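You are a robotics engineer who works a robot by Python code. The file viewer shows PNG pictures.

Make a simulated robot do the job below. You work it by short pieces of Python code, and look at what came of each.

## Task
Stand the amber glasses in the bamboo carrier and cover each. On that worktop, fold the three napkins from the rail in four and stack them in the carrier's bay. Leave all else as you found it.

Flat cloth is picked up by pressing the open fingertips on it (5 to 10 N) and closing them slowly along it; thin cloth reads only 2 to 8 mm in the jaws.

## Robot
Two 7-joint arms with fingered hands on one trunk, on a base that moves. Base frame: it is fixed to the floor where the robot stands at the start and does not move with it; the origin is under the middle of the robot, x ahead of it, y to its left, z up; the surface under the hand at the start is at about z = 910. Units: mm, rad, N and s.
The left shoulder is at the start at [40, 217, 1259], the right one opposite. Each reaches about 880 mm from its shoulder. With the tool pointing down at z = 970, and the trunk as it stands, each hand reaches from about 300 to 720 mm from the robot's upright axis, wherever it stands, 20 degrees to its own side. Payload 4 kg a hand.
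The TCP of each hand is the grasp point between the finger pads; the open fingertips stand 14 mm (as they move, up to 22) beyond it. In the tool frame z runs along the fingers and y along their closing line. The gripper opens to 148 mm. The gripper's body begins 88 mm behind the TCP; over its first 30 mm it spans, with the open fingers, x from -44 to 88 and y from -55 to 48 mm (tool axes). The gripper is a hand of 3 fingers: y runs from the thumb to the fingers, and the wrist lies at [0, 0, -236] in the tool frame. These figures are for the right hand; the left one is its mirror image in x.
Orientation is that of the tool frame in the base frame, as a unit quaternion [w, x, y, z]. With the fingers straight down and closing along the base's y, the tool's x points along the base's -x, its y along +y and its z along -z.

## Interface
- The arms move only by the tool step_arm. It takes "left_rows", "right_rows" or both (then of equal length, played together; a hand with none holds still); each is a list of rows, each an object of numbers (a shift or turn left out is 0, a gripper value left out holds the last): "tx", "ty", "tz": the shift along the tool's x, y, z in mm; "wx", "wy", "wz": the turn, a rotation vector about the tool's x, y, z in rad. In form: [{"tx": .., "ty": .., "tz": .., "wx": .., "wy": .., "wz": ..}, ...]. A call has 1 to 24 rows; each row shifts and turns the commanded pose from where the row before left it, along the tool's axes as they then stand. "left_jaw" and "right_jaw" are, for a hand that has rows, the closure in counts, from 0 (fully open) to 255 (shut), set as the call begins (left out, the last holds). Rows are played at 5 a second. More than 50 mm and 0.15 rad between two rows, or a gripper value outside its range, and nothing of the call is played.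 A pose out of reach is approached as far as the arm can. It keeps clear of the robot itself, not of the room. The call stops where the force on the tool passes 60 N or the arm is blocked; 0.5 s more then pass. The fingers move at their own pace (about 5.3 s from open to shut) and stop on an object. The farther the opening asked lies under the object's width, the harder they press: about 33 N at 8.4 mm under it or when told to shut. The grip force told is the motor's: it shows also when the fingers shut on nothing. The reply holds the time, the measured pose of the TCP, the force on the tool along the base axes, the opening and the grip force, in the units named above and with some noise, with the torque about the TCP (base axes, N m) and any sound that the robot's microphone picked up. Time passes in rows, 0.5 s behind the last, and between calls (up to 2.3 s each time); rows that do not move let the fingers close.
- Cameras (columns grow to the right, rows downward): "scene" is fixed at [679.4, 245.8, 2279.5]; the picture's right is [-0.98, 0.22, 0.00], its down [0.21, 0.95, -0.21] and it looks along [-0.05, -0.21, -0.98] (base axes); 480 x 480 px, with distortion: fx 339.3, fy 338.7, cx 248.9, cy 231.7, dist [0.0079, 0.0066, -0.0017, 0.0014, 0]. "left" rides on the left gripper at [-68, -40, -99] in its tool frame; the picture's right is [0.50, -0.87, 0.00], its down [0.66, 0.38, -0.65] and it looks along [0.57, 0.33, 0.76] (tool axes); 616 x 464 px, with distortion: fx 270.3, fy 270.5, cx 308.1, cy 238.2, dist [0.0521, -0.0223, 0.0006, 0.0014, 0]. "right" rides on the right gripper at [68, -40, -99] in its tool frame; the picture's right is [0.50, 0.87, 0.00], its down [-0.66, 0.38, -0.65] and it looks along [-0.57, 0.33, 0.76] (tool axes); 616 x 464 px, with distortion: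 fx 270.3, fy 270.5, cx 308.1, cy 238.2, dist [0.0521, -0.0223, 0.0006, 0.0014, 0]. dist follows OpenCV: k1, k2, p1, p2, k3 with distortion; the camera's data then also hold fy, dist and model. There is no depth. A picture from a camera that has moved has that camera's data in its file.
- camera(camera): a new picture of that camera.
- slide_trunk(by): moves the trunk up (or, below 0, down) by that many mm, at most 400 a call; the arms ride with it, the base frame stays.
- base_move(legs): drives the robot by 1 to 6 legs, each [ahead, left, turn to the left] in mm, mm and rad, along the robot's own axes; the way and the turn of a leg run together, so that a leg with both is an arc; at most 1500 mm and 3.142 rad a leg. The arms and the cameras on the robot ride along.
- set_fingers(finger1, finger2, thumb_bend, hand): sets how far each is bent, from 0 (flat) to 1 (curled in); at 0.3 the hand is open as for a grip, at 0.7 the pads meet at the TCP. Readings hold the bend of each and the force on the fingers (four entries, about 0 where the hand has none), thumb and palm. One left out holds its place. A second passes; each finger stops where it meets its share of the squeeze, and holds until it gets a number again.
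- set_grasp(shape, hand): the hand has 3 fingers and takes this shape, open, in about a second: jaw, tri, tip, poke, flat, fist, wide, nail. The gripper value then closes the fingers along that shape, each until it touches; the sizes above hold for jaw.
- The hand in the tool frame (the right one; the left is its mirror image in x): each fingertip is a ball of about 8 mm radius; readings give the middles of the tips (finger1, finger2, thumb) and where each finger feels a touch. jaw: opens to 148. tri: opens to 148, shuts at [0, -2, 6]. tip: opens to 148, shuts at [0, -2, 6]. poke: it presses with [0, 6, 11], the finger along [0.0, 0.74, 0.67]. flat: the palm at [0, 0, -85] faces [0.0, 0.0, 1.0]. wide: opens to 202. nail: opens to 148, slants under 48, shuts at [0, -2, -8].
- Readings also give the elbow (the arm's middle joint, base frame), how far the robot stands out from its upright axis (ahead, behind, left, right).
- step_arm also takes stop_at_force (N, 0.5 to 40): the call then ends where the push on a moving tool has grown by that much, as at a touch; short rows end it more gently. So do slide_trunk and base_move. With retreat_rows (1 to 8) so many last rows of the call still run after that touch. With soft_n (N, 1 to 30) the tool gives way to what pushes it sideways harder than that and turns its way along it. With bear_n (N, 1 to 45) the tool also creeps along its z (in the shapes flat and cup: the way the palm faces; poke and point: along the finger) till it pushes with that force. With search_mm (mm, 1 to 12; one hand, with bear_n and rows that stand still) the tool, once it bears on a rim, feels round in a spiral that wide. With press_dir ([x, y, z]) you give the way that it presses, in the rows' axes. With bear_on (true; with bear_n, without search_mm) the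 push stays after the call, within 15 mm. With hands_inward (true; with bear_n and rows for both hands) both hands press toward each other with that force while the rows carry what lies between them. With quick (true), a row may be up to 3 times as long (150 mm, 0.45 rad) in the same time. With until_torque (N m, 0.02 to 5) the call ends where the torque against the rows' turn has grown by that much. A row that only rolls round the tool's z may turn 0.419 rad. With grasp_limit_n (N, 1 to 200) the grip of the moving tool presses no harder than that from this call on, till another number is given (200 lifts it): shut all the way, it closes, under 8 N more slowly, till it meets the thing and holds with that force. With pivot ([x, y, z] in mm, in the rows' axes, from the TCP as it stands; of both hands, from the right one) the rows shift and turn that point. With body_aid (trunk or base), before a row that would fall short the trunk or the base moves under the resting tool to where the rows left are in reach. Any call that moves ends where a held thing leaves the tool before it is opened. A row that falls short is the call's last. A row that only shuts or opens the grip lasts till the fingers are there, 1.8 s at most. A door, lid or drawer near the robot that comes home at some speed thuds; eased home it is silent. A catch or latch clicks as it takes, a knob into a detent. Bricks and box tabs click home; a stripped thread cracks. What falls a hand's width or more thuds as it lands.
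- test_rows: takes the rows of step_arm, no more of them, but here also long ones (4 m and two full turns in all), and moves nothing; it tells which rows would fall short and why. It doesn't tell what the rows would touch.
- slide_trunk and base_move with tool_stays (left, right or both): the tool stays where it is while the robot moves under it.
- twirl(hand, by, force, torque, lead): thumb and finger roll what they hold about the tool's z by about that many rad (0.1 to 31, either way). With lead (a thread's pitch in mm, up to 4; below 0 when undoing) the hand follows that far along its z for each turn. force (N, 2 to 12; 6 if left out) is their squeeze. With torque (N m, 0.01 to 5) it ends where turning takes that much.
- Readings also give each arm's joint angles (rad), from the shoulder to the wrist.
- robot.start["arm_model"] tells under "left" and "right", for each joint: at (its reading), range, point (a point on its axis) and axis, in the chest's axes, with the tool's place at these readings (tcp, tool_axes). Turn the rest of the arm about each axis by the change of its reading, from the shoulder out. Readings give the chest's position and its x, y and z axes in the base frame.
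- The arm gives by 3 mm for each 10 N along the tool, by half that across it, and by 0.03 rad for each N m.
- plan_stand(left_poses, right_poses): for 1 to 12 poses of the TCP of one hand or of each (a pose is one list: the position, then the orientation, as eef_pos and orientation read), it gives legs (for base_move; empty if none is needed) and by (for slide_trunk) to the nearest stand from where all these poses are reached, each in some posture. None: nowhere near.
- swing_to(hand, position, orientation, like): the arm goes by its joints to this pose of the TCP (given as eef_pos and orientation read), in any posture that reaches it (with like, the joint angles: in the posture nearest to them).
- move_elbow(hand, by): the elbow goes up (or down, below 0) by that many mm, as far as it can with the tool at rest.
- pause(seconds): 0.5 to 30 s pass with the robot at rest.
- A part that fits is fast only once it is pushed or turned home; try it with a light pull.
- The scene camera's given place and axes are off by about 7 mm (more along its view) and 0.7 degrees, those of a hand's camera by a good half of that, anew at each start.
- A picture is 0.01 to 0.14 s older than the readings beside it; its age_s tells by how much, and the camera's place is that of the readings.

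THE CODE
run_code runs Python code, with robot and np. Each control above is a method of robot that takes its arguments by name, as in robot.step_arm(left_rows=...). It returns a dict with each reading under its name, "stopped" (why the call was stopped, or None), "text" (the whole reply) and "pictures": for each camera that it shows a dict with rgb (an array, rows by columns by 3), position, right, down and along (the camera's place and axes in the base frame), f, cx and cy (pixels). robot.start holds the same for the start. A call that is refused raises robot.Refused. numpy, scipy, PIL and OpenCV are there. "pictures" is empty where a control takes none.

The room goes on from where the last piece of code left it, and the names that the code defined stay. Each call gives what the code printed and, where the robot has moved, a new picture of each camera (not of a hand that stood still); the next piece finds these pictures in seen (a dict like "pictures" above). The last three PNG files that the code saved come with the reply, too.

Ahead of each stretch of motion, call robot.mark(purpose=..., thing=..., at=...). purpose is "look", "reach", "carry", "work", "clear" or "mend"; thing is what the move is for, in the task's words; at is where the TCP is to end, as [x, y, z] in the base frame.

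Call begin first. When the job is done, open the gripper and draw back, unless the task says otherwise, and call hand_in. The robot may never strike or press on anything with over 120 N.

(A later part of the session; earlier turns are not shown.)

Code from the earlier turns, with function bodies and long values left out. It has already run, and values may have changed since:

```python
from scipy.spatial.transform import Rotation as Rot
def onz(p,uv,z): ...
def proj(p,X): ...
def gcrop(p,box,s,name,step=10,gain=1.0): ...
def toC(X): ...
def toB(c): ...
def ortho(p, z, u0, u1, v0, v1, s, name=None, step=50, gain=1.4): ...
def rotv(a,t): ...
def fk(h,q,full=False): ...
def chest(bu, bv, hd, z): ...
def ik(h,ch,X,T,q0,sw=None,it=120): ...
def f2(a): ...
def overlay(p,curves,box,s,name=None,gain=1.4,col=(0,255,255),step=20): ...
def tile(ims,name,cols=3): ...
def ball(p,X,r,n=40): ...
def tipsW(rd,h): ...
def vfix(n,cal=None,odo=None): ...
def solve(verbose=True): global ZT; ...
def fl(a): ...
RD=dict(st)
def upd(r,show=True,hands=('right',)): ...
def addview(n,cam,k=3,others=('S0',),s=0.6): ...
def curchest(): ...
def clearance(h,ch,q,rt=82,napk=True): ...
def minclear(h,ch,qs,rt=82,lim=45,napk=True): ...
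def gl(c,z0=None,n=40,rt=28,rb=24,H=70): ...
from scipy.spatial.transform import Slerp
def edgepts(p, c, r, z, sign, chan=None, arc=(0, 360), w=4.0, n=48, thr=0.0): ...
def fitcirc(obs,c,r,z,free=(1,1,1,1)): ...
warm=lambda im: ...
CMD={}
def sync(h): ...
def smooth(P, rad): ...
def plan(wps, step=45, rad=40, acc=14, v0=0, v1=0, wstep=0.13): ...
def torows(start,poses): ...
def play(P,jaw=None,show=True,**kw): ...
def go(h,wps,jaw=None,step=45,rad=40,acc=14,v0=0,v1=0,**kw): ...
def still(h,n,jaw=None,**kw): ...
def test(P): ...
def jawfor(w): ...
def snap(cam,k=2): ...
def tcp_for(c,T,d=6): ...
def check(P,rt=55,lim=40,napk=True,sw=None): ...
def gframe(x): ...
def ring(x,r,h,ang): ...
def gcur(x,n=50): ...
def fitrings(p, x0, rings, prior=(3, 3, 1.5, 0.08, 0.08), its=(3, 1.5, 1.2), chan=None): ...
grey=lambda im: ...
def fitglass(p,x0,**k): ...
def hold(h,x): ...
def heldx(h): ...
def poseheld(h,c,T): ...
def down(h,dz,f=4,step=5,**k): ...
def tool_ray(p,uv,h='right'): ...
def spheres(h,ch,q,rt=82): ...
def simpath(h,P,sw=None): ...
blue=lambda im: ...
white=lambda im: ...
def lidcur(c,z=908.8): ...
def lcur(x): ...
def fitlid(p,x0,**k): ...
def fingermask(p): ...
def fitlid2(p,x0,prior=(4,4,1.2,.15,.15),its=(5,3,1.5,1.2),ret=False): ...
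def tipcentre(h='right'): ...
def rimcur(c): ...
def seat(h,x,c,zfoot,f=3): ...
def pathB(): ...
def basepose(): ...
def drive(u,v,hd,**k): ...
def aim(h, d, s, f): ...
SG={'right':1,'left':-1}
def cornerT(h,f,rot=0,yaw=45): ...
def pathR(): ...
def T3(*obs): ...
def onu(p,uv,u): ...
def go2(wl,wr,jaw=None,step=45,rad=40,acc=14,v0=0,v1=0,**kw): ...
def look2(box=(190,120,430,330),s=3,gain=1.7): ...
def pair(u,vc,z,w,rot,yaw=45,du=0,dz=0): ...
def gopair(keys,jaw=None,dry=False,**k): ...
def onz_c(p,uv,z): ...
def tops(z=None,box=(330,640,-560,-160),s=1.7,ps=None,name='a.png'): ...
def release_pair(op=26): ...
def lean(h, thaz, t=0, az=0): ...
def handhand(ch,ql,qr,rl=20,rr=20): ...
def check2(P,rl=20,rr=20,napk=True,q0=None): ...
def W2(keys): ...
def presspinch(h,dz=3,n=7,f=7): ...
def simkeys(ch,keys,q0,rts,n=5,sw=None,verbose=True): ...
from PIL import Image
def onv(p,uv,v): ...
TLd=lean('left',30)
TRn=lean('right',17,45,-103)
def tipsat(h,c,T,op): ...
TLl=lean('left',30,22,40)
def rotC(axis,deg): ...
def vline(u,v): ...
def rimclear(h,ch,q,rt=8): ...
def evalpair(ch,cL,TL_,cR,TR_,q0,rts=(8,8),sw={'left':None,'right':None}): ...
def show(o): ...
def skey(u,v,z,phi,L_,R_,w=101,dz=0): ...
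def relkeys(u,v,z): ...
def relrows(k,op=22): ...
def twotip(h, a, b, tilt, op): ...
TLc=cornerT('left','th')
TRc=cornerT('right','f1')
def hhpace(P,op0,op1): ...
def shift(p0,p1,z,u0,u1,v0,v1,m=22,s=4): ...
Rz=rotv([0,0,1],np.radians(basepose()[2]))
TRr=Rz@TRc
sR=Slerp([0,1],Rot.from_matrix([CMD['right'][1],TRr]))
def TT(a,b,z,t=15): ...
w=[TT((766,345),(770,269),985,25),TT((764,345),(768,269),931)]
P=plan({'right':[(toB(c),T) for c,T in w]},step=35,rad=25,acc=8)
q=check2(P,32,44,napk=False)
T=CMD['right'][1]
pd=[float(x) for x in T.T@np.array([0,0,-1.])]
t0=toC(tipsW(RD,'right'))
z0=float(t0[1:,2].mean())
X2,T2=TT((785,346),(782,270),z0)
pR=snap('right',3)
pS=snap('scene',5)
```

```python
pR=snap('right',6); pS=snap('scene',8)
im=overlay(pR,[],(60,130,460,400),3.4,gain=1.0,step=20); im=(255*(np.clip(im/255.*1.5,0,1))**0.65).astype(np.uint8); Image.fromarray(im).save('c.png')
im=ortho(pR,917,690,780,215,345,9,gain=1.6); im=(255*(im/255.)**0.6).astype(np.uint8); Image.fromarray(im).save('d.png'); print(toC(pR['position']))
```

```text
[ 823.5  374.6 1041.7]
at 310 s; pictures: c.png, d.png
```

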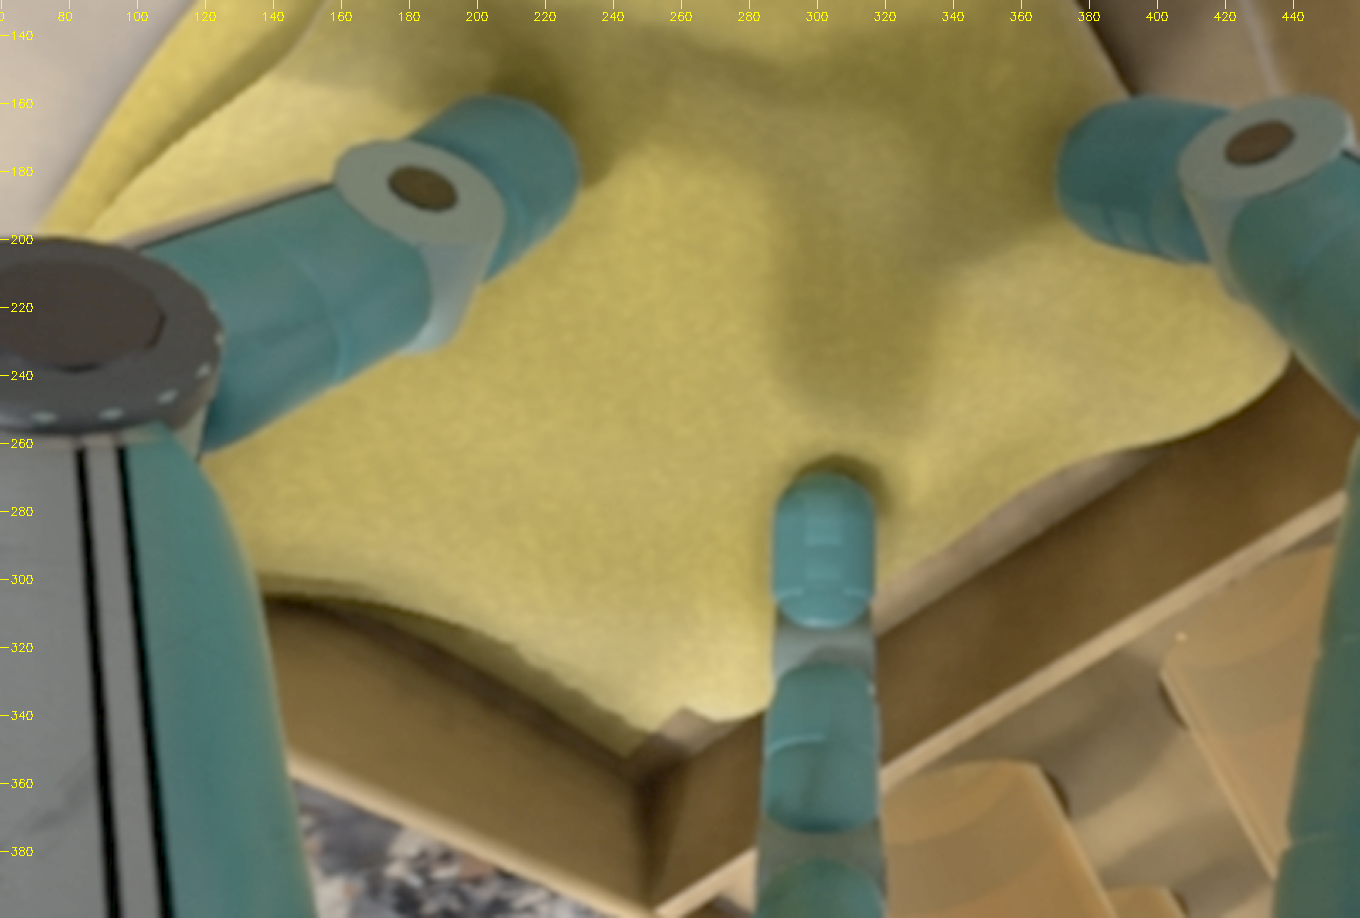

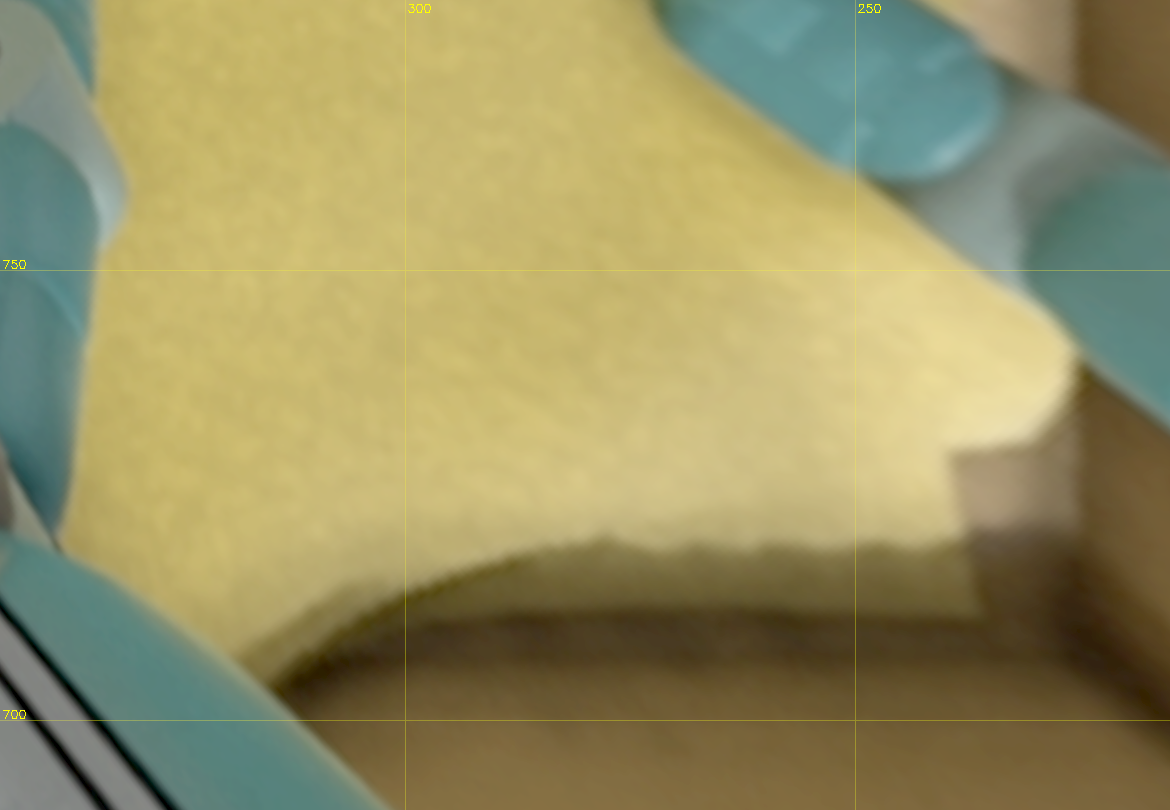

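```python
bu,bv,hd=basepose(); a=np.radians(hd); Rz=rotv([0,0,1],a); TRr=Rz@TRc
XRr=np.array([bu+712*np.cos(a)+192*np.sin(a),bv+712*np.sin(a)-192*np.cos(a),1200])
sR=Slerp([0,1],Rot.from_matrix([CMD['right'][1],TRr])); c0=toC(CMD['right'][0])
P=plan({'right':[(toB(c0+[-4,0,40]),CMD['right'][1]),(toB([780,325,1100]),sR(0.45).as_matrix()),(toB(XRr),TRr)]},step=45,rad=30); print(len(P['right'])); check2(P,32,44,napk=False); t=test(P); print(t[:200])
if t.startswith('every'):
    robot.mark(purpose='clear',thing='yellow napkin',at=[float(x) for x in toB(XRr)])
    r=play(P,jaw=jawfor(48))
    if r['stopped']:
        P=plan({'right':[(toB([780,325,1100]),sR(0.45).as_matrix()),(toB(XRr),TRr)]},step=45,rad=30); r=play(P,jaw=jawfor(48))
    robot.mark(purpose='reach',thing='pink napkin',at=[float(x) for x in toB([737,-225,1200])])
    r=drive(23,-33,0)
    pL=snap('left',3); pR=snap('right',3); pS=snap('scene',6)
    tops(z=920,box=(680,910,195,425),s=3.5,ps=(pS,))
```

```text
17
left ik 0.1 [1.59 0.90 -1.79 1.46 -2.29 -0.33 2.46] max|q7| 2.46 min q6 -0.33 {}
right ik 0.2 [1.15 0.82 -1.03 1.41 -0.91 0.39 -1.68] max|q7| 1.97 min q6 0.39 {'w4': (34, 'fing', 0)}
hands (340, 'fing', 'fing', 10)
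every row is in reach
right fingertips at the last pose, as now bent (base frame): [[851.0, 187.0, 1198.0], [797.0, 225.0, 1160.0], [797.0, 225.0, 1236.0]]
R C [798.2 308.7 981.2] F [-0.5 -0.3 -1.2] w 47.2 g 0.2 [0.0, 0.0, 0.0, 0.1, 0.1, 0.0] q [1.64 0.26 -2.10 0.67 -1.64 1.29 -1.68] el [ 500.  154. 1269.]
  t 311.6 stopped: stopped in row 3 (right hand): the held thing left the tool; the commanded pose is now the measured one []
  rows 17 off [  31.4  -37.8 -218.8] 1.546
clock: 311.6
left_eef_pos: [744.3, 596.9, 1200.2]
left_orientation: [0.212, 0.675, -0.213, 0.674]
left_force: [3.0, 1.8, 2.5]
left_moment: [0.26, 0.38, -0.45]
left_gripper_width: 45.5
left_finger_force: 0.0
left_shape: jaw
left_bend: [0.57, 0.57, 0.58]
left_finger forces: [0.1, 0.1, 0.0, 0.0, 0.0, 0.1]
left_fingertips: [[-27.8, 15.9, 5.9], [28.3, 15.9, 5.9], [0.7, -31.2, 6.4]]
left_joint angles: [
R C [ 765.2  345.8 1199.7] F [ 1.3 -0.4 -0.6] w 47.6 g 0.1 [0.1, 0.0, 0.1, 0.0, 0.0, 0.1] q [1.14 0.83 -1.03 1.45 -0.95 0.37 -1.62] el [ 455.  -57. 1163.]
  t 316.0 stopped: None []
  rows 15 off [-1.6 -0.7 -0.3] 0.003
L C [ 726.7  173.3 1201.1] F [2.9 1.8 3.1] w 45.5 g 0.0 [0.1, 0.0, 0.1, 0.0, 0.0, 0.0] q [1.59 0.91 -1.78 1.48 -2.29 -0.33 2.46] el [ 307.  460. 1257.]
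R C [ 732.8 -219.6 1199.9] F [ 1.  -0.3 -0.3] w 47.6 g 0.0 [0.0, 0.1, 0.0, 0.0, 0.0, 0.0] q [1.14 0.83 -1.02 1.45 -0.95 0.37 -1.62] el [ 308. -496. 1163.]
  t 318.7 stopped: None []
base [ 19.2 -25.4  -0. ]
at 319 s; pictures: scene, right, left, a.png
```

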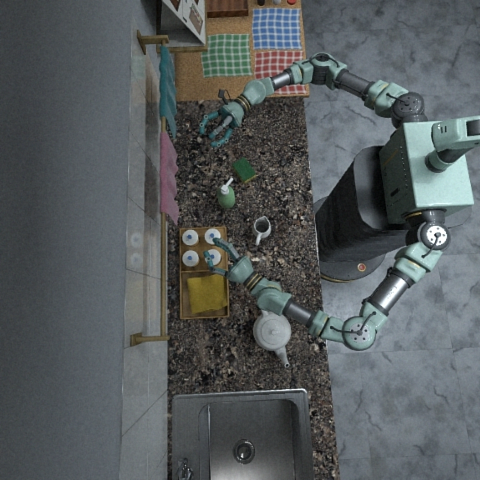

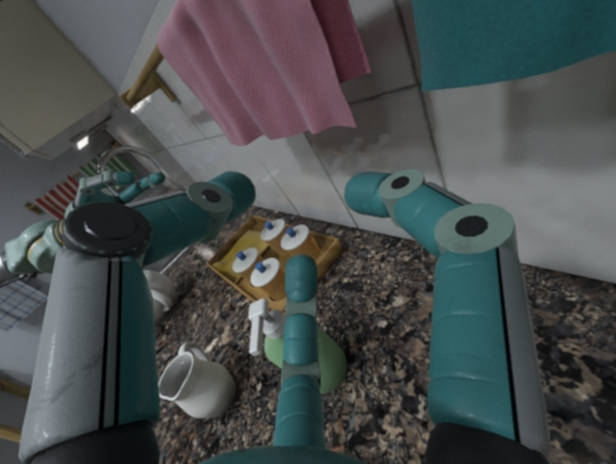

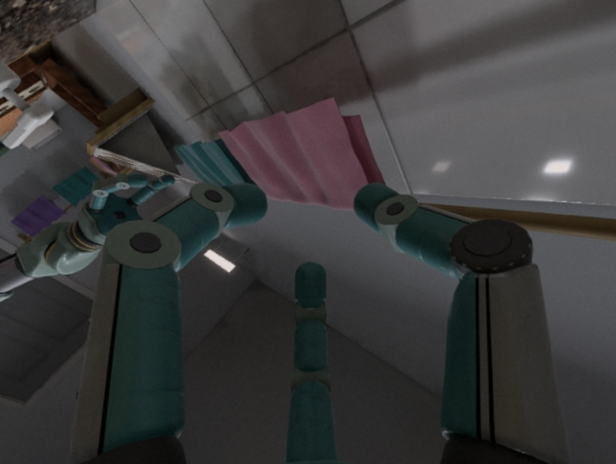

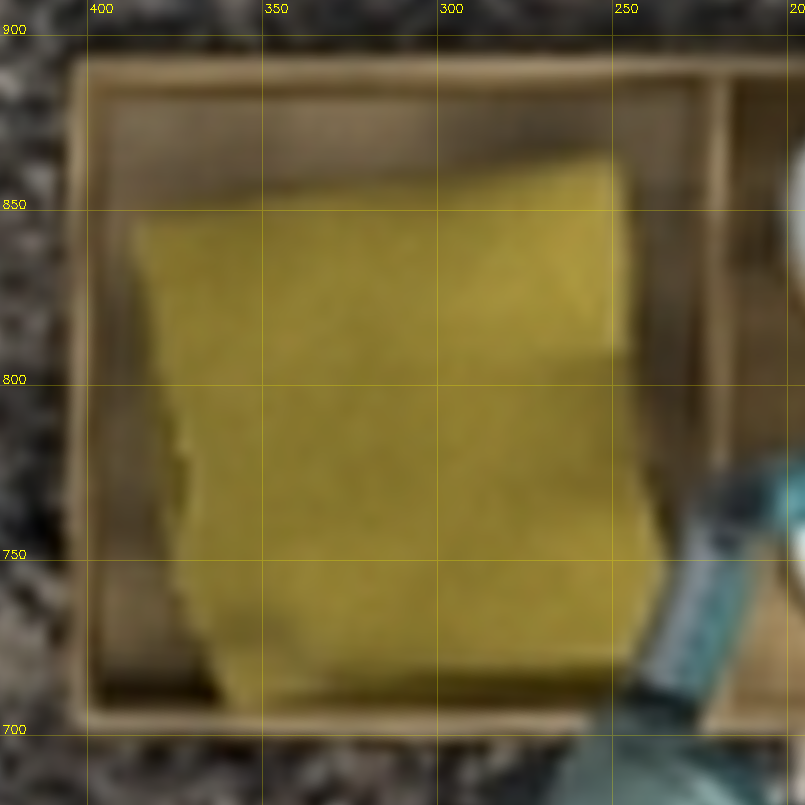

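```python
a=overlay(pR,[],(200,40,400,170),5,gain=1.5,step=10); b=overlay(pL,[],(195,80,395,210),5,gain=1.8,step=10)
tile([a,b],'a.png',1)
gcrop(pS,(150,110,200,235),8,'c.png',10,1.5)
```

```text
at 319 s; pictures: a.png, c.png
```

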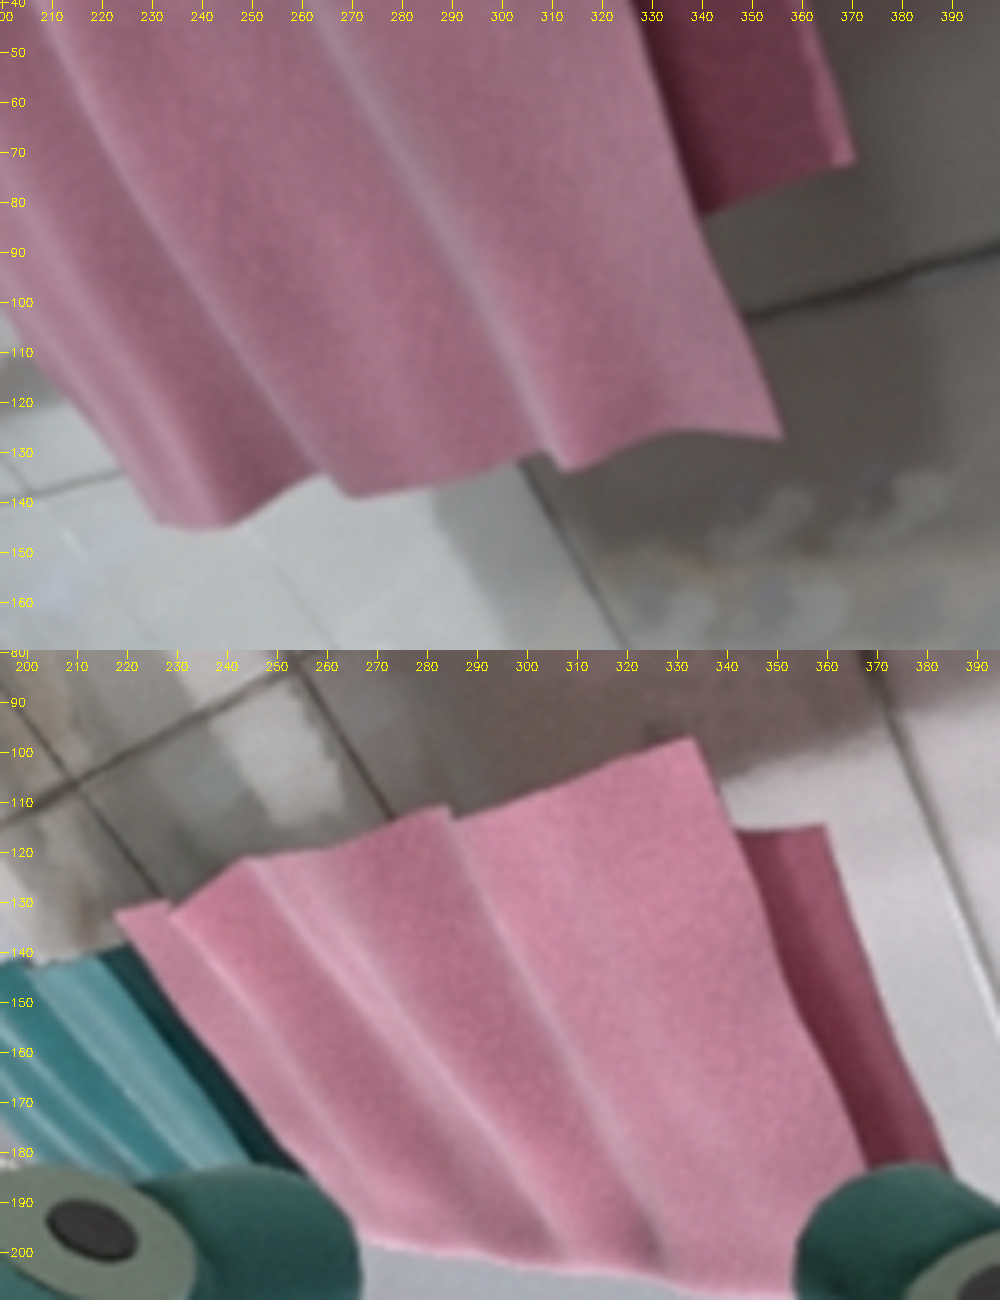

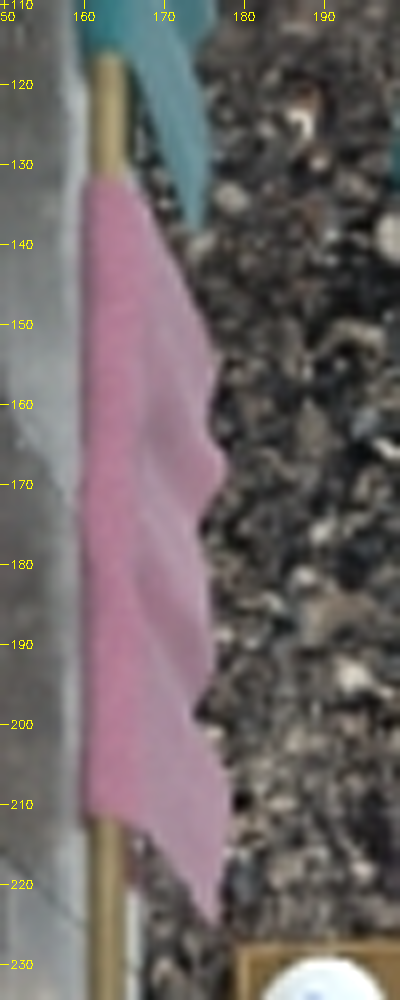

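```python
CR=T3((pR,(356.3,127.3)),(pL,(217.5,132.3)),(pS,(177,155)))
T3((pR,(356.3,127.3)),(pL,(217.5,132.3)))
CL=T3((pL,(333.5,97)),(pR,(231,144)),(pS,(176.5,225.3)))
T3((pL,(333.5,97)),(pR,(231,144)))
print('hem near R',[toC(onz(pR,uv,CR[2])) for uv in [(345,126),(335,125.5),(325,128),(313,134),(308,130)]])
print('hem near L',[toC(onz(pL,uv,CL[2])) for uv in [(325,100),(315,103),(300,109),(285,114),(284,111)]])
for v in (-165,-155,-145): print('rear R',onv(pR,(370.5,72),v),onv(pR,(340,83),v+25))
for v in (85,92,100): print('rear L',onv(pL,(359.5,114.5),v))
print([onv(pR,uv,CR[1]) for uv in [(348,103),(339,82),(325,40)]],[onv(pL,uv,CL[1]) for uv in [(342,116),(353,150),(367,183)]])
print(toC(pL['position']),toC(pR['position']))
```

```text
[ 849.4 -158.9 1183.1] [1.5 1.9 1.1]
[ 850.1 -157.4 1182.7] [1.4 1.4]
[ 851.2   94.  1185.1] [1.8 1.4 1.1]
[ 851.5   95.3 1184.9] [1.4 1.4]
hem near R [array([ 851.3, -145. , 1183.1]), array([ 855. , -129.7, 1183.1]), array([ 853.7, -117.5, 1183.1]), array([ 846.4, -107. , 1183.1]), array([ 855.4,  -90.4, 1183.1])]
hem near L [array([ 847.6,   89.4, 1185.1]), array([ 848.1,   76.1, 1185.1]), array([ 845.4,   57.4, 1185.1]), array([ 844.6,   33.5, 1185.1]), array([ 853.1,   21.9, 1185.1])]
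rear R [ 877.1 -165.  1207.8] [ 869.6 -140.  1210. ]
rear R [ 889. -155. 1204.] [ 879.4 -130.  1206.8]
rear R [ 900.8 -145.  1200.2] [ 889.2 -120.  1203.6]
rear L [ 881.1   85.  1218.6]
rear L [ 873.8   92.  1215.2]
rear L [ 865.5  100.  1211.4]
[array([ 850.6, -158.9, 1201. ]), array([ 850.6, -158.9, 1217. ]), array([ 853.7, -158.9, 1243.2])] [array([ 852.6,   94. , 1203.3]), array([ 847.5,   94. , 1233.5]), array([ 845.4,   94. , 1270.1])]
[ 686.   272.6 1128.4] [ 694.4 -319.  1266.7]
at 319 s; pictures: none, as the robot has not moved
```

```python
FO={'left':'th','right':'f1'}
def pair(u,vc,z,w,rot,yaw=45,du=0,dz=0):
    o=[]
    for h in('left','right'):
        T=cornerT(h,FO[h],rot,yaw); g=-SG[h]; o.append((tcp_for((u+g*du/2,vc+g*w/2,z+g*dz/2),T),T))
    return o
cLp=np.array([848.5,82.5,1196.3]); cRp=np.array([851,-146,1194.5])
zl=toC(TLc[:,2]); zr=toC(TRc[:,2])
Pa=plan(W2([(cLp-60*zl,TLc,cRp-60*zr,TRc),(cLp,TLc,cRp,TRc)]),step=30,rad=20,acc=6); print(len(Pa['left'])); qa=check2(Pa,28,28,napk=False); print(test(Pa)[:60])
vc=-32
pull=[(800,vc,1208,229,20,45),(750,vc,1248,231,40,45),(680,vc,1322,235,70,45),(595,vc,1365,237,90,45),(540,vc,1362,237,95,45)]
def simpair(ch,keys,q,rt=8):
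    prev=None
    ks=[]
    for k in keys:
        (a,A),(b,B)=pair(*k); ks.append((a+6*toC(A[:,2]),A,b+6*toC(B[:,2]),B))
    return simkeys(ch,ks,q,[(rt,rt)]*len(ks),n=6)
q=simpair(curchest(),[(850,vc,1195,228,0,45)]+pull,qa)
VC=-444; chF=chest(-10,-440,0,curchest()[0][2]); print('lay')
q=simpair(chF,[(511,VC,1362,237,95,45),(380,VC,1230,240,95,43),(365,VC,1174,241,95,42),(437,VC,1115,242,95,40),(512,VC,1047,243,92,40),(462,VC,1020,244,92,40),(407,VC,966,245,90,39),(388,VC,937,246,90,38)],q)
print('regrasp'); q=simkeys(chF,[([388,-321,937],cornerT('left','th',90,38),[388,-567,937],cornerT('right','f1',90,38)),([440,-400,990],lean('left',60,15,90),[388,-590,925],TRn),([482,-568,921],TLd,[388,-590,925],TRn),([482,-568,925],TLl,[388,-567,921],TRn)],q,[(21,21),(29,39),(29,39),(8,8)],n=6)
```

```text
10
left ik 0.2 [1.58 0.40 -1.94 0.73 -2.29 -0.62 2.83] max|q7| 2.83 min q6 -0.62 {}
right ik 0.2 [1.29 0.36 -0.92 0.69 -0.95 0.69 -2.06] max|q7| 2.06 min q6 0.39 {}
hands (191, 'fing', 'fing', 9)
every row is in reach
left fingertips at the last pose, as n
 L [1.58 0.39 -1.94 0.71 -2.29 -0.63 2.84] 0  R [1.29 0.36 -0.92 0.70 -0.95 0.68 -2.05] 0 (204, 'fing', 'fing')
 L [1.98 0.39 -2.55 1.10 -1.86 -0.60 2.98] 13  R [1.50 0.59 -1.38 1.09 -1.10 0.55 -1.18] 0 (200, 'fing', 'fing')
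 L [2.31 0.35 -2.55 1.35 -1.94 -0.63 2.98] 197  R [1.77 0.63 -1.61 1.17 -1.14 0.82 -0.79] 0 (137, 'fing', 'fing')
 L [2.72 0.30 -2.55 1.63 -1.96 -0.93 2.98] 431  R [2.02 0.50 -1.76 0.89 -1.10 1.51 -0.73] 0 (132, 'fing', 'fing')
 L [2.91 0.35 -2.55 1.76 -1.96 -1.26 2.98] 535  R [2.15 0.50 -1.83 0.90 -1.08 1.87 -0.61] 0 (165, 'fing', 'fing')
 L [2.95 0.41 -2.55 1.89 -1.97 -1.32 2.98] 543  R [2.19 0.63 -1.81 1.18 -1.03 1.79 -0.40] 0 (186, 'fing', 'fing')
lay
 L [2.95 0.40 -2.55 1.88 -1.97 -1.33 2.98] 542  R [2.19 0.63 -1.81 1.17 -1.03 1.79 -0.41] 0 (189, 'fing', 'fing')
 L [2.95 0.54 -2.55 2.39 -2.18 -1.06 2.98] 529  R [2.14 0.99 -1.83 2.02 -1.04 1.25 0.05] 0 (182, 'fing', 'fing')
 L [2.90 0.50 -2.55 2.48 -2.21 -0.91 2.98] 483  R [2.07 1.03 -1.89 2.14 -1.11 1.12 0.10] 0 (182, 'fing', 'fing')
 L [2.70 0.43 -2.55 2.33 -2.07 -0.80 2.98] 456  R [1.92 0.90 -1.94 1.90 -1.13 1.10 -0.07] 0 (176, 'fing', 'fing')
 L [2.45 0.37 -2.55 2.07 -1.97 -0.71 2.98] 427  R [1.73 0.78 -1.93 1.61 -1.11 1.07 -0.29] 0 (155, 'fing', 'fing')
 L [2.41 0.42 -2.55 2.19 -1.96 -0.58 2.98] 392  R [1.72 0.87 -1.98 1.82 -1.18 0.91 -0.15] 0 (146, 'fing', 'fing')
 L [2.23 0.50 -2.55 2.23 -1.89 -0.33 2.98] 343  R [1.68 0.92 -2.10 2.03 -1.37 0.68 0.07] 0 (137, 'fing', 'fing')
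 L [2.11 0.53 -2.55 2.21 -1.85 -0.22 2.98] 249  R [1.64 0.92 -2.16 2.07 -1.47 0.59 0.17] 0 (138, 'fing', 'fing')
regrasp
 L [2.11 0.53 -2.55 2.21 -1.85 -0.22 2.98] 209  R [1.64 0.92 -2.16 2.07 -1.47 0.59 0.17] 0 (138, 'fing', 'fing')
 L [2.43 -0.19 -2.55 2.13 -1.84 -0.44 2.98] 276  R [1.56 1.06 -2.18 2.13 -1.59 0.36 0.42] 0 (64, 'fing', 'fing')
 L [2.49 -0.38 -2.55 1.62 -2.04 -0.57 2.98] 324  R [1.56 1.06 -2.18 2.13 -1.59 0.36 0.42] 0 (12, 'fing', 'hand')
 L [2.17 -0.38 -2.55 1.42 -2.08 -0.89 2.98] 323  R [1.54 1.00 -2.17 2.14 -1.80 0.33 0.67] 0 (-31, 'fing', 'wrist')
at 319 s; pictures: scene
```

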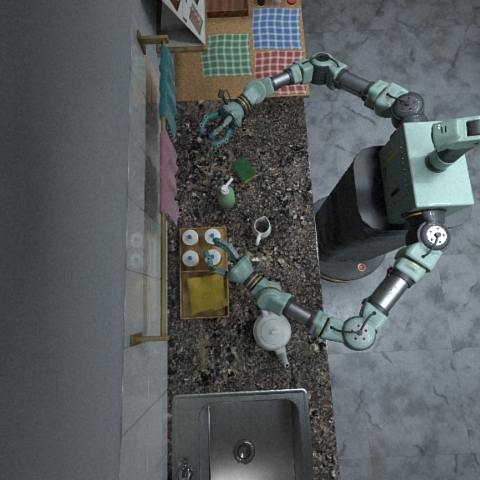

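```python
ch=curchest()
XLp=toB(tcp_for(cLp-75*zl,TLc))
qs=np.array([1.25,0.7,-1.15,1.15,-0.8,0.42,0.35])
qT,e,pts,s=ik('left',ch,XLp,TLc,qs,None,300); print(f2(qT),e,s,toC(pts[3]))
qn=np.array(RD['left_joint angles']); Q=[qn+(qT-qn)*t for t in np.linspace(0,1,11)]
for q in Q[::2]:
    X,T=fk('left',q)[:2]; print(toC(ch[1]@X+ch[0]),round(np.degrees(Rot.from_matrix((ch[1]@T)@TLc.T).magnitude())))
print(minclear('left',ch,Q,32,60,True))
qa2={'left':ik('left',ch,toB(tcp_for(cLp,TLc)),TLc,qT)[0],'right':qa['right']}
q=simpair(curchest(),[(850,vc,1195,228,0,45)]+pull,qa2); print('lay')
q=simpair(chF,[(511,VC,1362,237,95,45),(380,VC,1230,240,95,43),(365,VC,1174,241,95,42),(437,VC,1115,242,95,40),(512,VC,1047,243,92,40),(462,VC,1020,244,92,40),(407,VC,966,245,90,39),(388,VC,937,246,90,38)],q)
print('regrasp'); q=simkeys(chF,[([388,-321,937],cornerT('left','th',90,38),[388,-567,937],cornerT('right','f1',90,38)),([440,-400,990],lean('left',60,15,90),[388,-590,925],TRn),([482,-568,921],TLd,[388,-590,925],TRn),([482,-568,925],TLl,[388,-567,921],TRn)],q,[(21,21),(29,39),(29,39),(8,8)],n=6)
```

```text
[1.23 0.64 -1.07 1.12 -0.81 0.49 0.21] 0.018726566728353194 67.95843098294748 [ 357.6  385.  1170. ]
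[ 723.1  175.  1204. ] 1
[ 765.4  190.3 1214.7] 10
[ 792.   196.5 1206.5] 15
[ 803.2  186.9 1191.3] 15
[ 801.3  163.9 1184.2] 10
[ 791.2  139.8 1196.3] 0
{'napkin': (7, 'fing', 7)}
 L [1.31 0.37 -1.02 0.71 -0.82 0.63 0.02] 0  R [1.29 0.36 -0.92 0.70 -0.95 0.68 -2.05] 0 (204, 'fing', 'fing')
 L [1.56 0.58 -1.53 1.10 -0.90 0.47 0.86] 0  R [1.50 0.59 -1.38 1.09 -1.10 0.55 -1.18] 0 (204, 'fing', 'fing')
 L [1.86 0.61 -1.80 1.18 -0.93 0.72 1.25] 0  R [1.77 0.63 -1.61 1.17 -1.14 0.82 -0.79] 0 (206, 'fing', 'fing')
 L [2.09 0.47 -1.95 0.89 -0.90 1.44 1.33] 0  R [2.02 0.50 -1.76 0.89 -1.10 1.51 -0.73] 0 (208, 'fing', 'fing')
 L [2.22 0.47 -2.02 0.91 -0.89 1.81 1.45] 0  R [2.15 0.50 -1.83 0.90 -1.08 1.87 -0.61] 0 (212, 'fing', 'fing')
 L [2.29 0.59 -2.02 1.19 -0.84 1.71 1.63] 0  R [2.19 0.63 -1.81 1.18 -1.03 1.79 -0.40] 0 (213, 'fing', 'fing')
lay
 L [2.28 0.58 -2.02 1.18 -0.84 1.72 1.62] 0  R [2.19 0.63 -1.81 1.17 -1.03 1.79 -0.41] 0 (213, 'fing', 'fing')
 L [2.33 0.93 -2.10 2.02 -0.86 1.12 2.05] 0  R [2.14 0.99 -1.83 2.02 -1.04 1.25 0.05] 0 (214, 'fing', 'fing')
 L [2.28 0.95 -2.17 2.15 -0.93 0.97 2.12] 0  R [2.07 1.03 -1.89 2.14 -1.11 1.12 0.10] 0 (216, 'fing', 'fing')
 L [2.08 0.83 -2.17 1.90 -0.93 0.97 1.94] 0  R [1.92 0.90 -1.94 1.90 -1.13 1.10 -0.07] 0 (217, 'fing', 'fing')
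 L [1.85 0.72 -2.13 1.61 -0.91 0.95 1.73] 0  R [1.73 0.78 -1.93 1.61 -1.11 1.07 -0.29] 0 (218, 'fing', 'fing')
 L [1.86 0.79 -2.20 1.83 -0.96 0.77 1.87] 0  R [1.72 0.87 -1.98 1.82 -1.18 0.91 -0.15] 0 (219, 'fing', 'fing')
 L [1.85 0.82 -2.36 2.04 -1.11 0.47 2.08] 0  R [1.68 0.92 -2.10 2.03 -1.37 0.68 0.07] 0 (220, 'fing', 'fing')
 L [1.84 0.78 -2.46 2.08 -1.18 0.34 2.18] 0  R [1.64 0.92 -2.16 2.07 -1.47 0.59 0.17] 0 (221, 'fing', 'fing')
regrasp
 L [1.84 0.78 -2.46 2.08 -1.18 0.34 2.18] 0  R [1.64 0.92 -2.16 2.07 -1.47 0.59 0.17] 0 (211, 'fing', 'fing')
 L [2.06 0.27 -2.41 1.91 -1.26 0.65 2.07] 0  R [1.56 1.06 -2.18 2.13 -1.59 0.36 0.42] 0 (155, 'fing', 'fing')
 L [1.77 -0.32 -2.34 1.14 -1.24 1.12 1.39] 0  R [1.56 1.06 -2.18 2.13 -1.59 0.36 0.42] 0 (21, 'fing', 'fing')
 L [1.61 -0.18 -2.18 0.91 -1.07 1.32 0.94] 0  R [1.54 1.00 -2.17 2.14 -1.80 0.33 0.67] 0 (36, 'fing', 'fing')
at 319 s; pictures: none, as the robot has not moved
```

```python
def R2q(T):
    x,y,z,w=Rot.from_matrix(T).as_quat(); return [float(w),float(x),float(y),float(z)]
robot.mark(purpose='reach',thing='pink napkin',at=[float(x) for x in toB(tcp_for(cLp,TLc))])
r=upd(robot.swing_to(hand='left',position=[float(x) for x in XLp],orientation=R2q(TLc),like=[float(x) for x in qT]),hands=('left',)); sync('left')
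if RD['left_joint angles'][5]>0:
    Pa=plan(W2([(cLp-45*zl,TLc,cRp-60*zr,TRc),(cLp,TLc,cRp,TRc)]),step=30,rad=20,acc=6)
    r=play(Pa,jaw=jawfor(37))
    print(toC(tipsW(RD,'left')),toC(tipsW(RD,'right')))
    pL=snap('left',2); pR=snap('right',2)
    tile([overlay(pL,[],(190,100,430,310),3.5,gain=1.7),overlay(pR,[],(190,100,430,310),3.5,gain=1.5)],'a.png',2)
```

```text
L C [ 791.4  139.2 1196.2] F [3.3 1.9 2.8] w 45.5 g 0.0 [0.0, 0.0, 0.0, 0.0, 0.0, 0.0] q [1.23 0.65 -1.07 1.15 -0.82 0.46 0.25] el [ 353.  390. 1171.]
  t 322.7 stopped: None []
L C [ 843.9   87.6 1196.5] F [3.3 1.6 2.8] w 37.4 g 0.1 [0.0, 0.0, 0.0, 0.1, 0.0, 0.0] q [1.30 0.40 -1.03 0.79 -0.84 0.59 0.08] el [ 397.  308. 1183.]
R C [ 847.2 -148.8 1195. ] F [ 0.1 -0.7 -0.2] w 37.1 g 0.0 [0.1, 0.0, 0.0, 0.1, 0.0, 0.0] q [1.28 0.38 -0.92 0.74 -0.97 0.67 -2.02] el [ 399. -356. 1177.]
  t 326.1 stopped: None []
  rows 10 off [-0.4  0.9  0.2] 0.005
  rows 10 off [0.4 1.5 0.5] 0.007
[[ 839.    74.1 1173.3]
 [ 839.9   73.9 1219.3]
 [ 867.1  102.  1196.9]] [[ 870.3 -163.  1195.8]
 [ 842.  -135.2 1172.4]
 [ 841.1 -134.3 1218.6]]
at 326 s; pictures: scene, right, left, a.png
```

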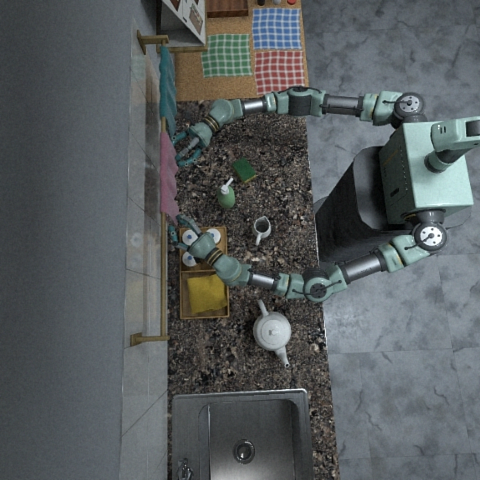

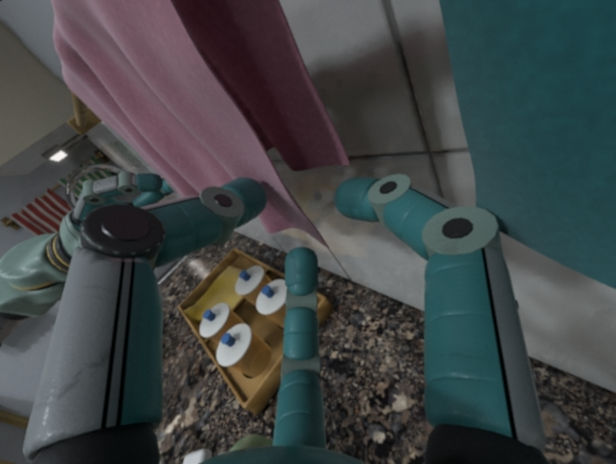

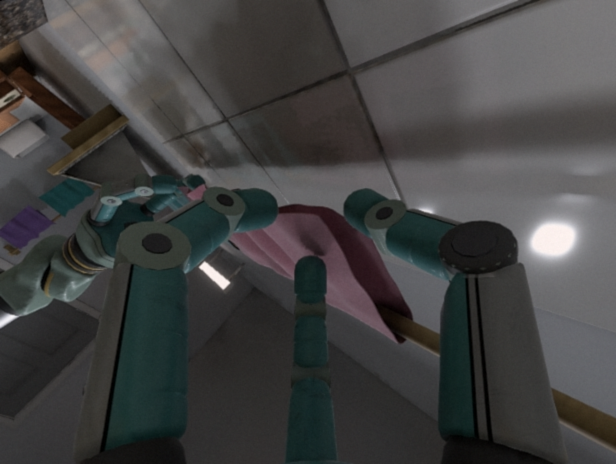

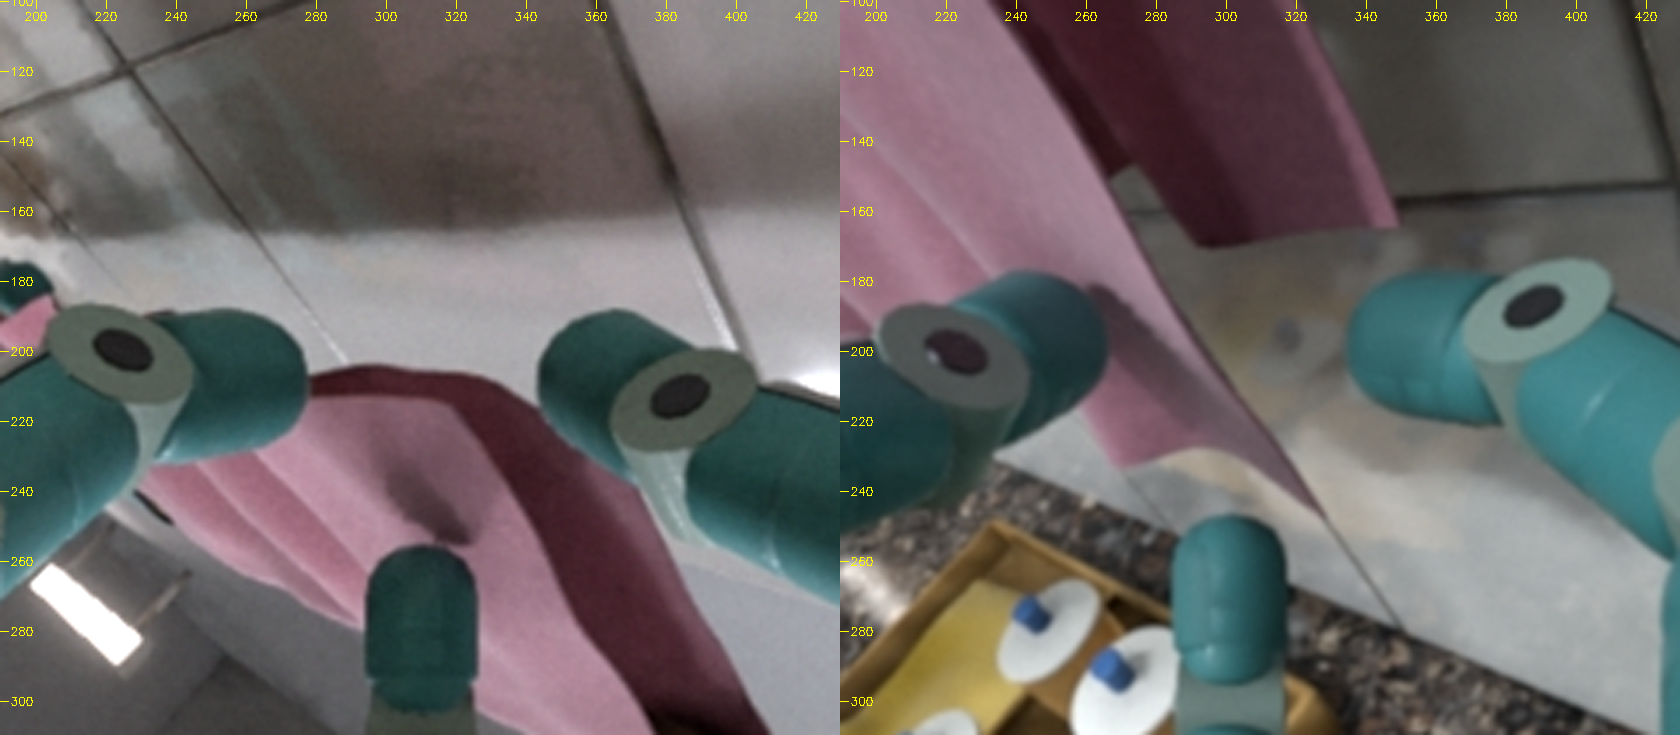

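```python
print(proj(pL,toB(CL)),proj(pR,toB(CR)), proj(pL,toB(cLp)),proj(pR,toB(cRp)))
print(toC(onz(pL,(319,215),1185)),toC(onz(pR,(329,249),1183)))
r=still(('left','right'),7,jaw=255,grasp_limit_n=15)
pL=snap('left',2); pR=snap('right',2)
tile([overlay(pL,[],(210,120,410,310),4,gain=1.8),overlay(pR,[],(210,120,410,310),4,gain=1.6)],'a.png',2)
```

```text
[314.2 213.9] [327.3 247.2] [307.4 230.7] [300.4 223.5]
[ 851.    97.7 1185. ] [ 848.9 -160.4 1183. ]
L C [ 843.9   87.4 1196.6] F [3.4 1.2 2.9] w 0.0 g 15.2 [0.0, 0.0, 0.0, 0.0, 0.0, 0.1] q [1.30 0.40 -1.03 0.79 -0.84 0.59 0.07] el [ 397.  308. 1183.]
R C [ 846.8 -149.  1195.2] F [ 1.4 -0.9 -0.5] w 0.0 g 14.7 [0.0, 0.0, 0.0, 0.0, 0.0, 0.0] q [1.28 0.38 -0.92 0.75 -0.97 0.66 -2.01] el [ 398. -357. 1177.]
  t 329.4 stopped: None []
  rows 7 off [-0.3  0.7  0.3] 0.004
  rows 7 off [0.1 1.2 0.7] 0.005
at 330 s; pictures: scene, right, left, a.png
```

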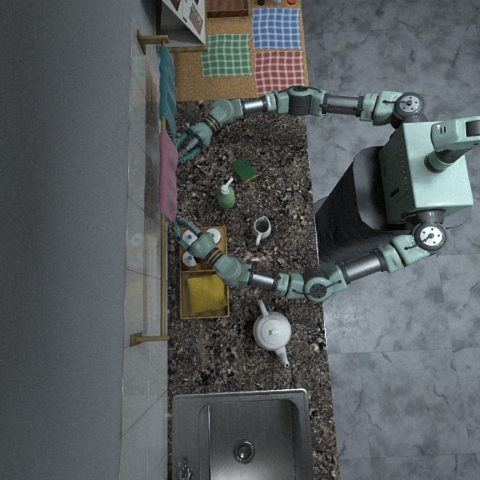

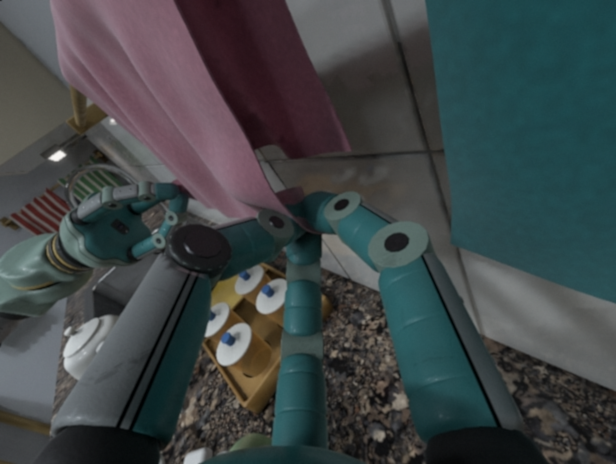

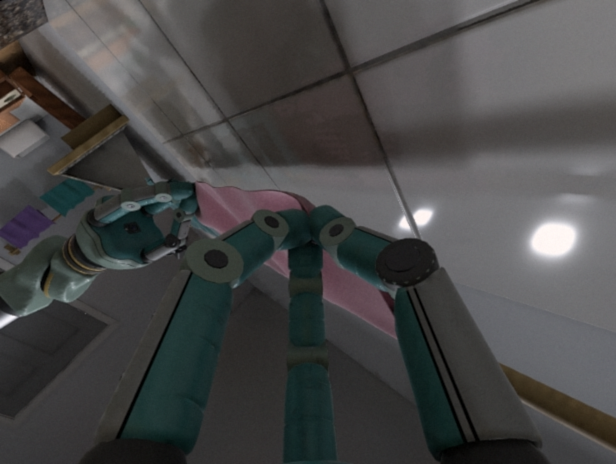

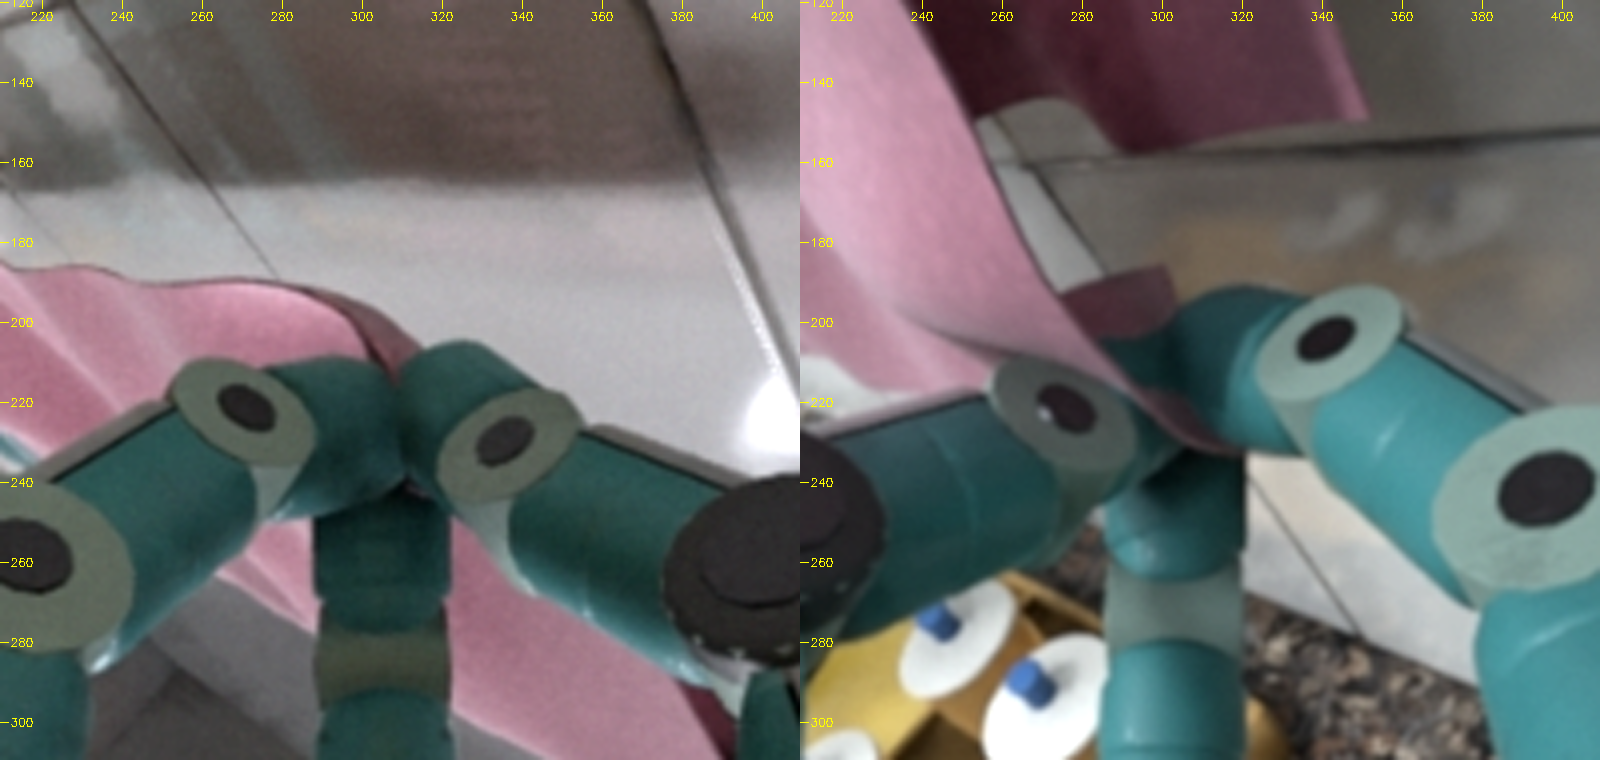

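```python
P=gopair(pull,dry=True,step=34,rad=40,acc=7); print(len(P['left'])); check2(P,8,8,napk=False); t=test(P); print(t[:80])
if t.startswith('every'):
    robot.mark(purpose='carry',thing='pink napkin',at=[float(x) for x in P['left'][-1][0]])
    r=play(P)
    pL=snap('left',2); pR=snap('right',2); pS=snap('scene',3)
```

```text
19
left ik 0.2 [2.30 0.59 -2.02 1.20 -0.83 1.70 1.64] max|q7| 1.64 min q6 0.46 {}
right ik 0.2 [2.19 0.64 -1.80 1.19 -1.03 1.79 -0.40] max|q7| 1.99 min q6 0.55 {}
hands (205, 'fing', 'fing', 0)
every row is in reach
left fingertips at the last pose, as now bent (base frame)
L C [ 539.9   93.4 1366.6] F [ 2.6 -0.7  1.9] w 0.0 g 14.8 [0.0, 0.1, 0.0, 0.1, 0.1, 0.0] q [2.30 0.60 -2.02 1.20 -0.84 1.72 1.62] el [ 305.  372. 1461.]
R C [ 540.7 -154.  1366. ] F [ 1.4 -1.  -0.4] w 0.0 g 14.7 [0.0, 0.0, 0.0, 0.0, 0.1, 0.1] q [2.19 0.64 -1.79 1.20 -1.04 1.79 -0.39] el [ 316. -437. 1435.]
  t 337.7 stopped: None []
  rows 19 off [-0.5  2.7  0.4] 0.013
  rows 19 off [ 0.4  0.7 -0.2] 0.007
at 339 s; pictures: scene, right, left
```

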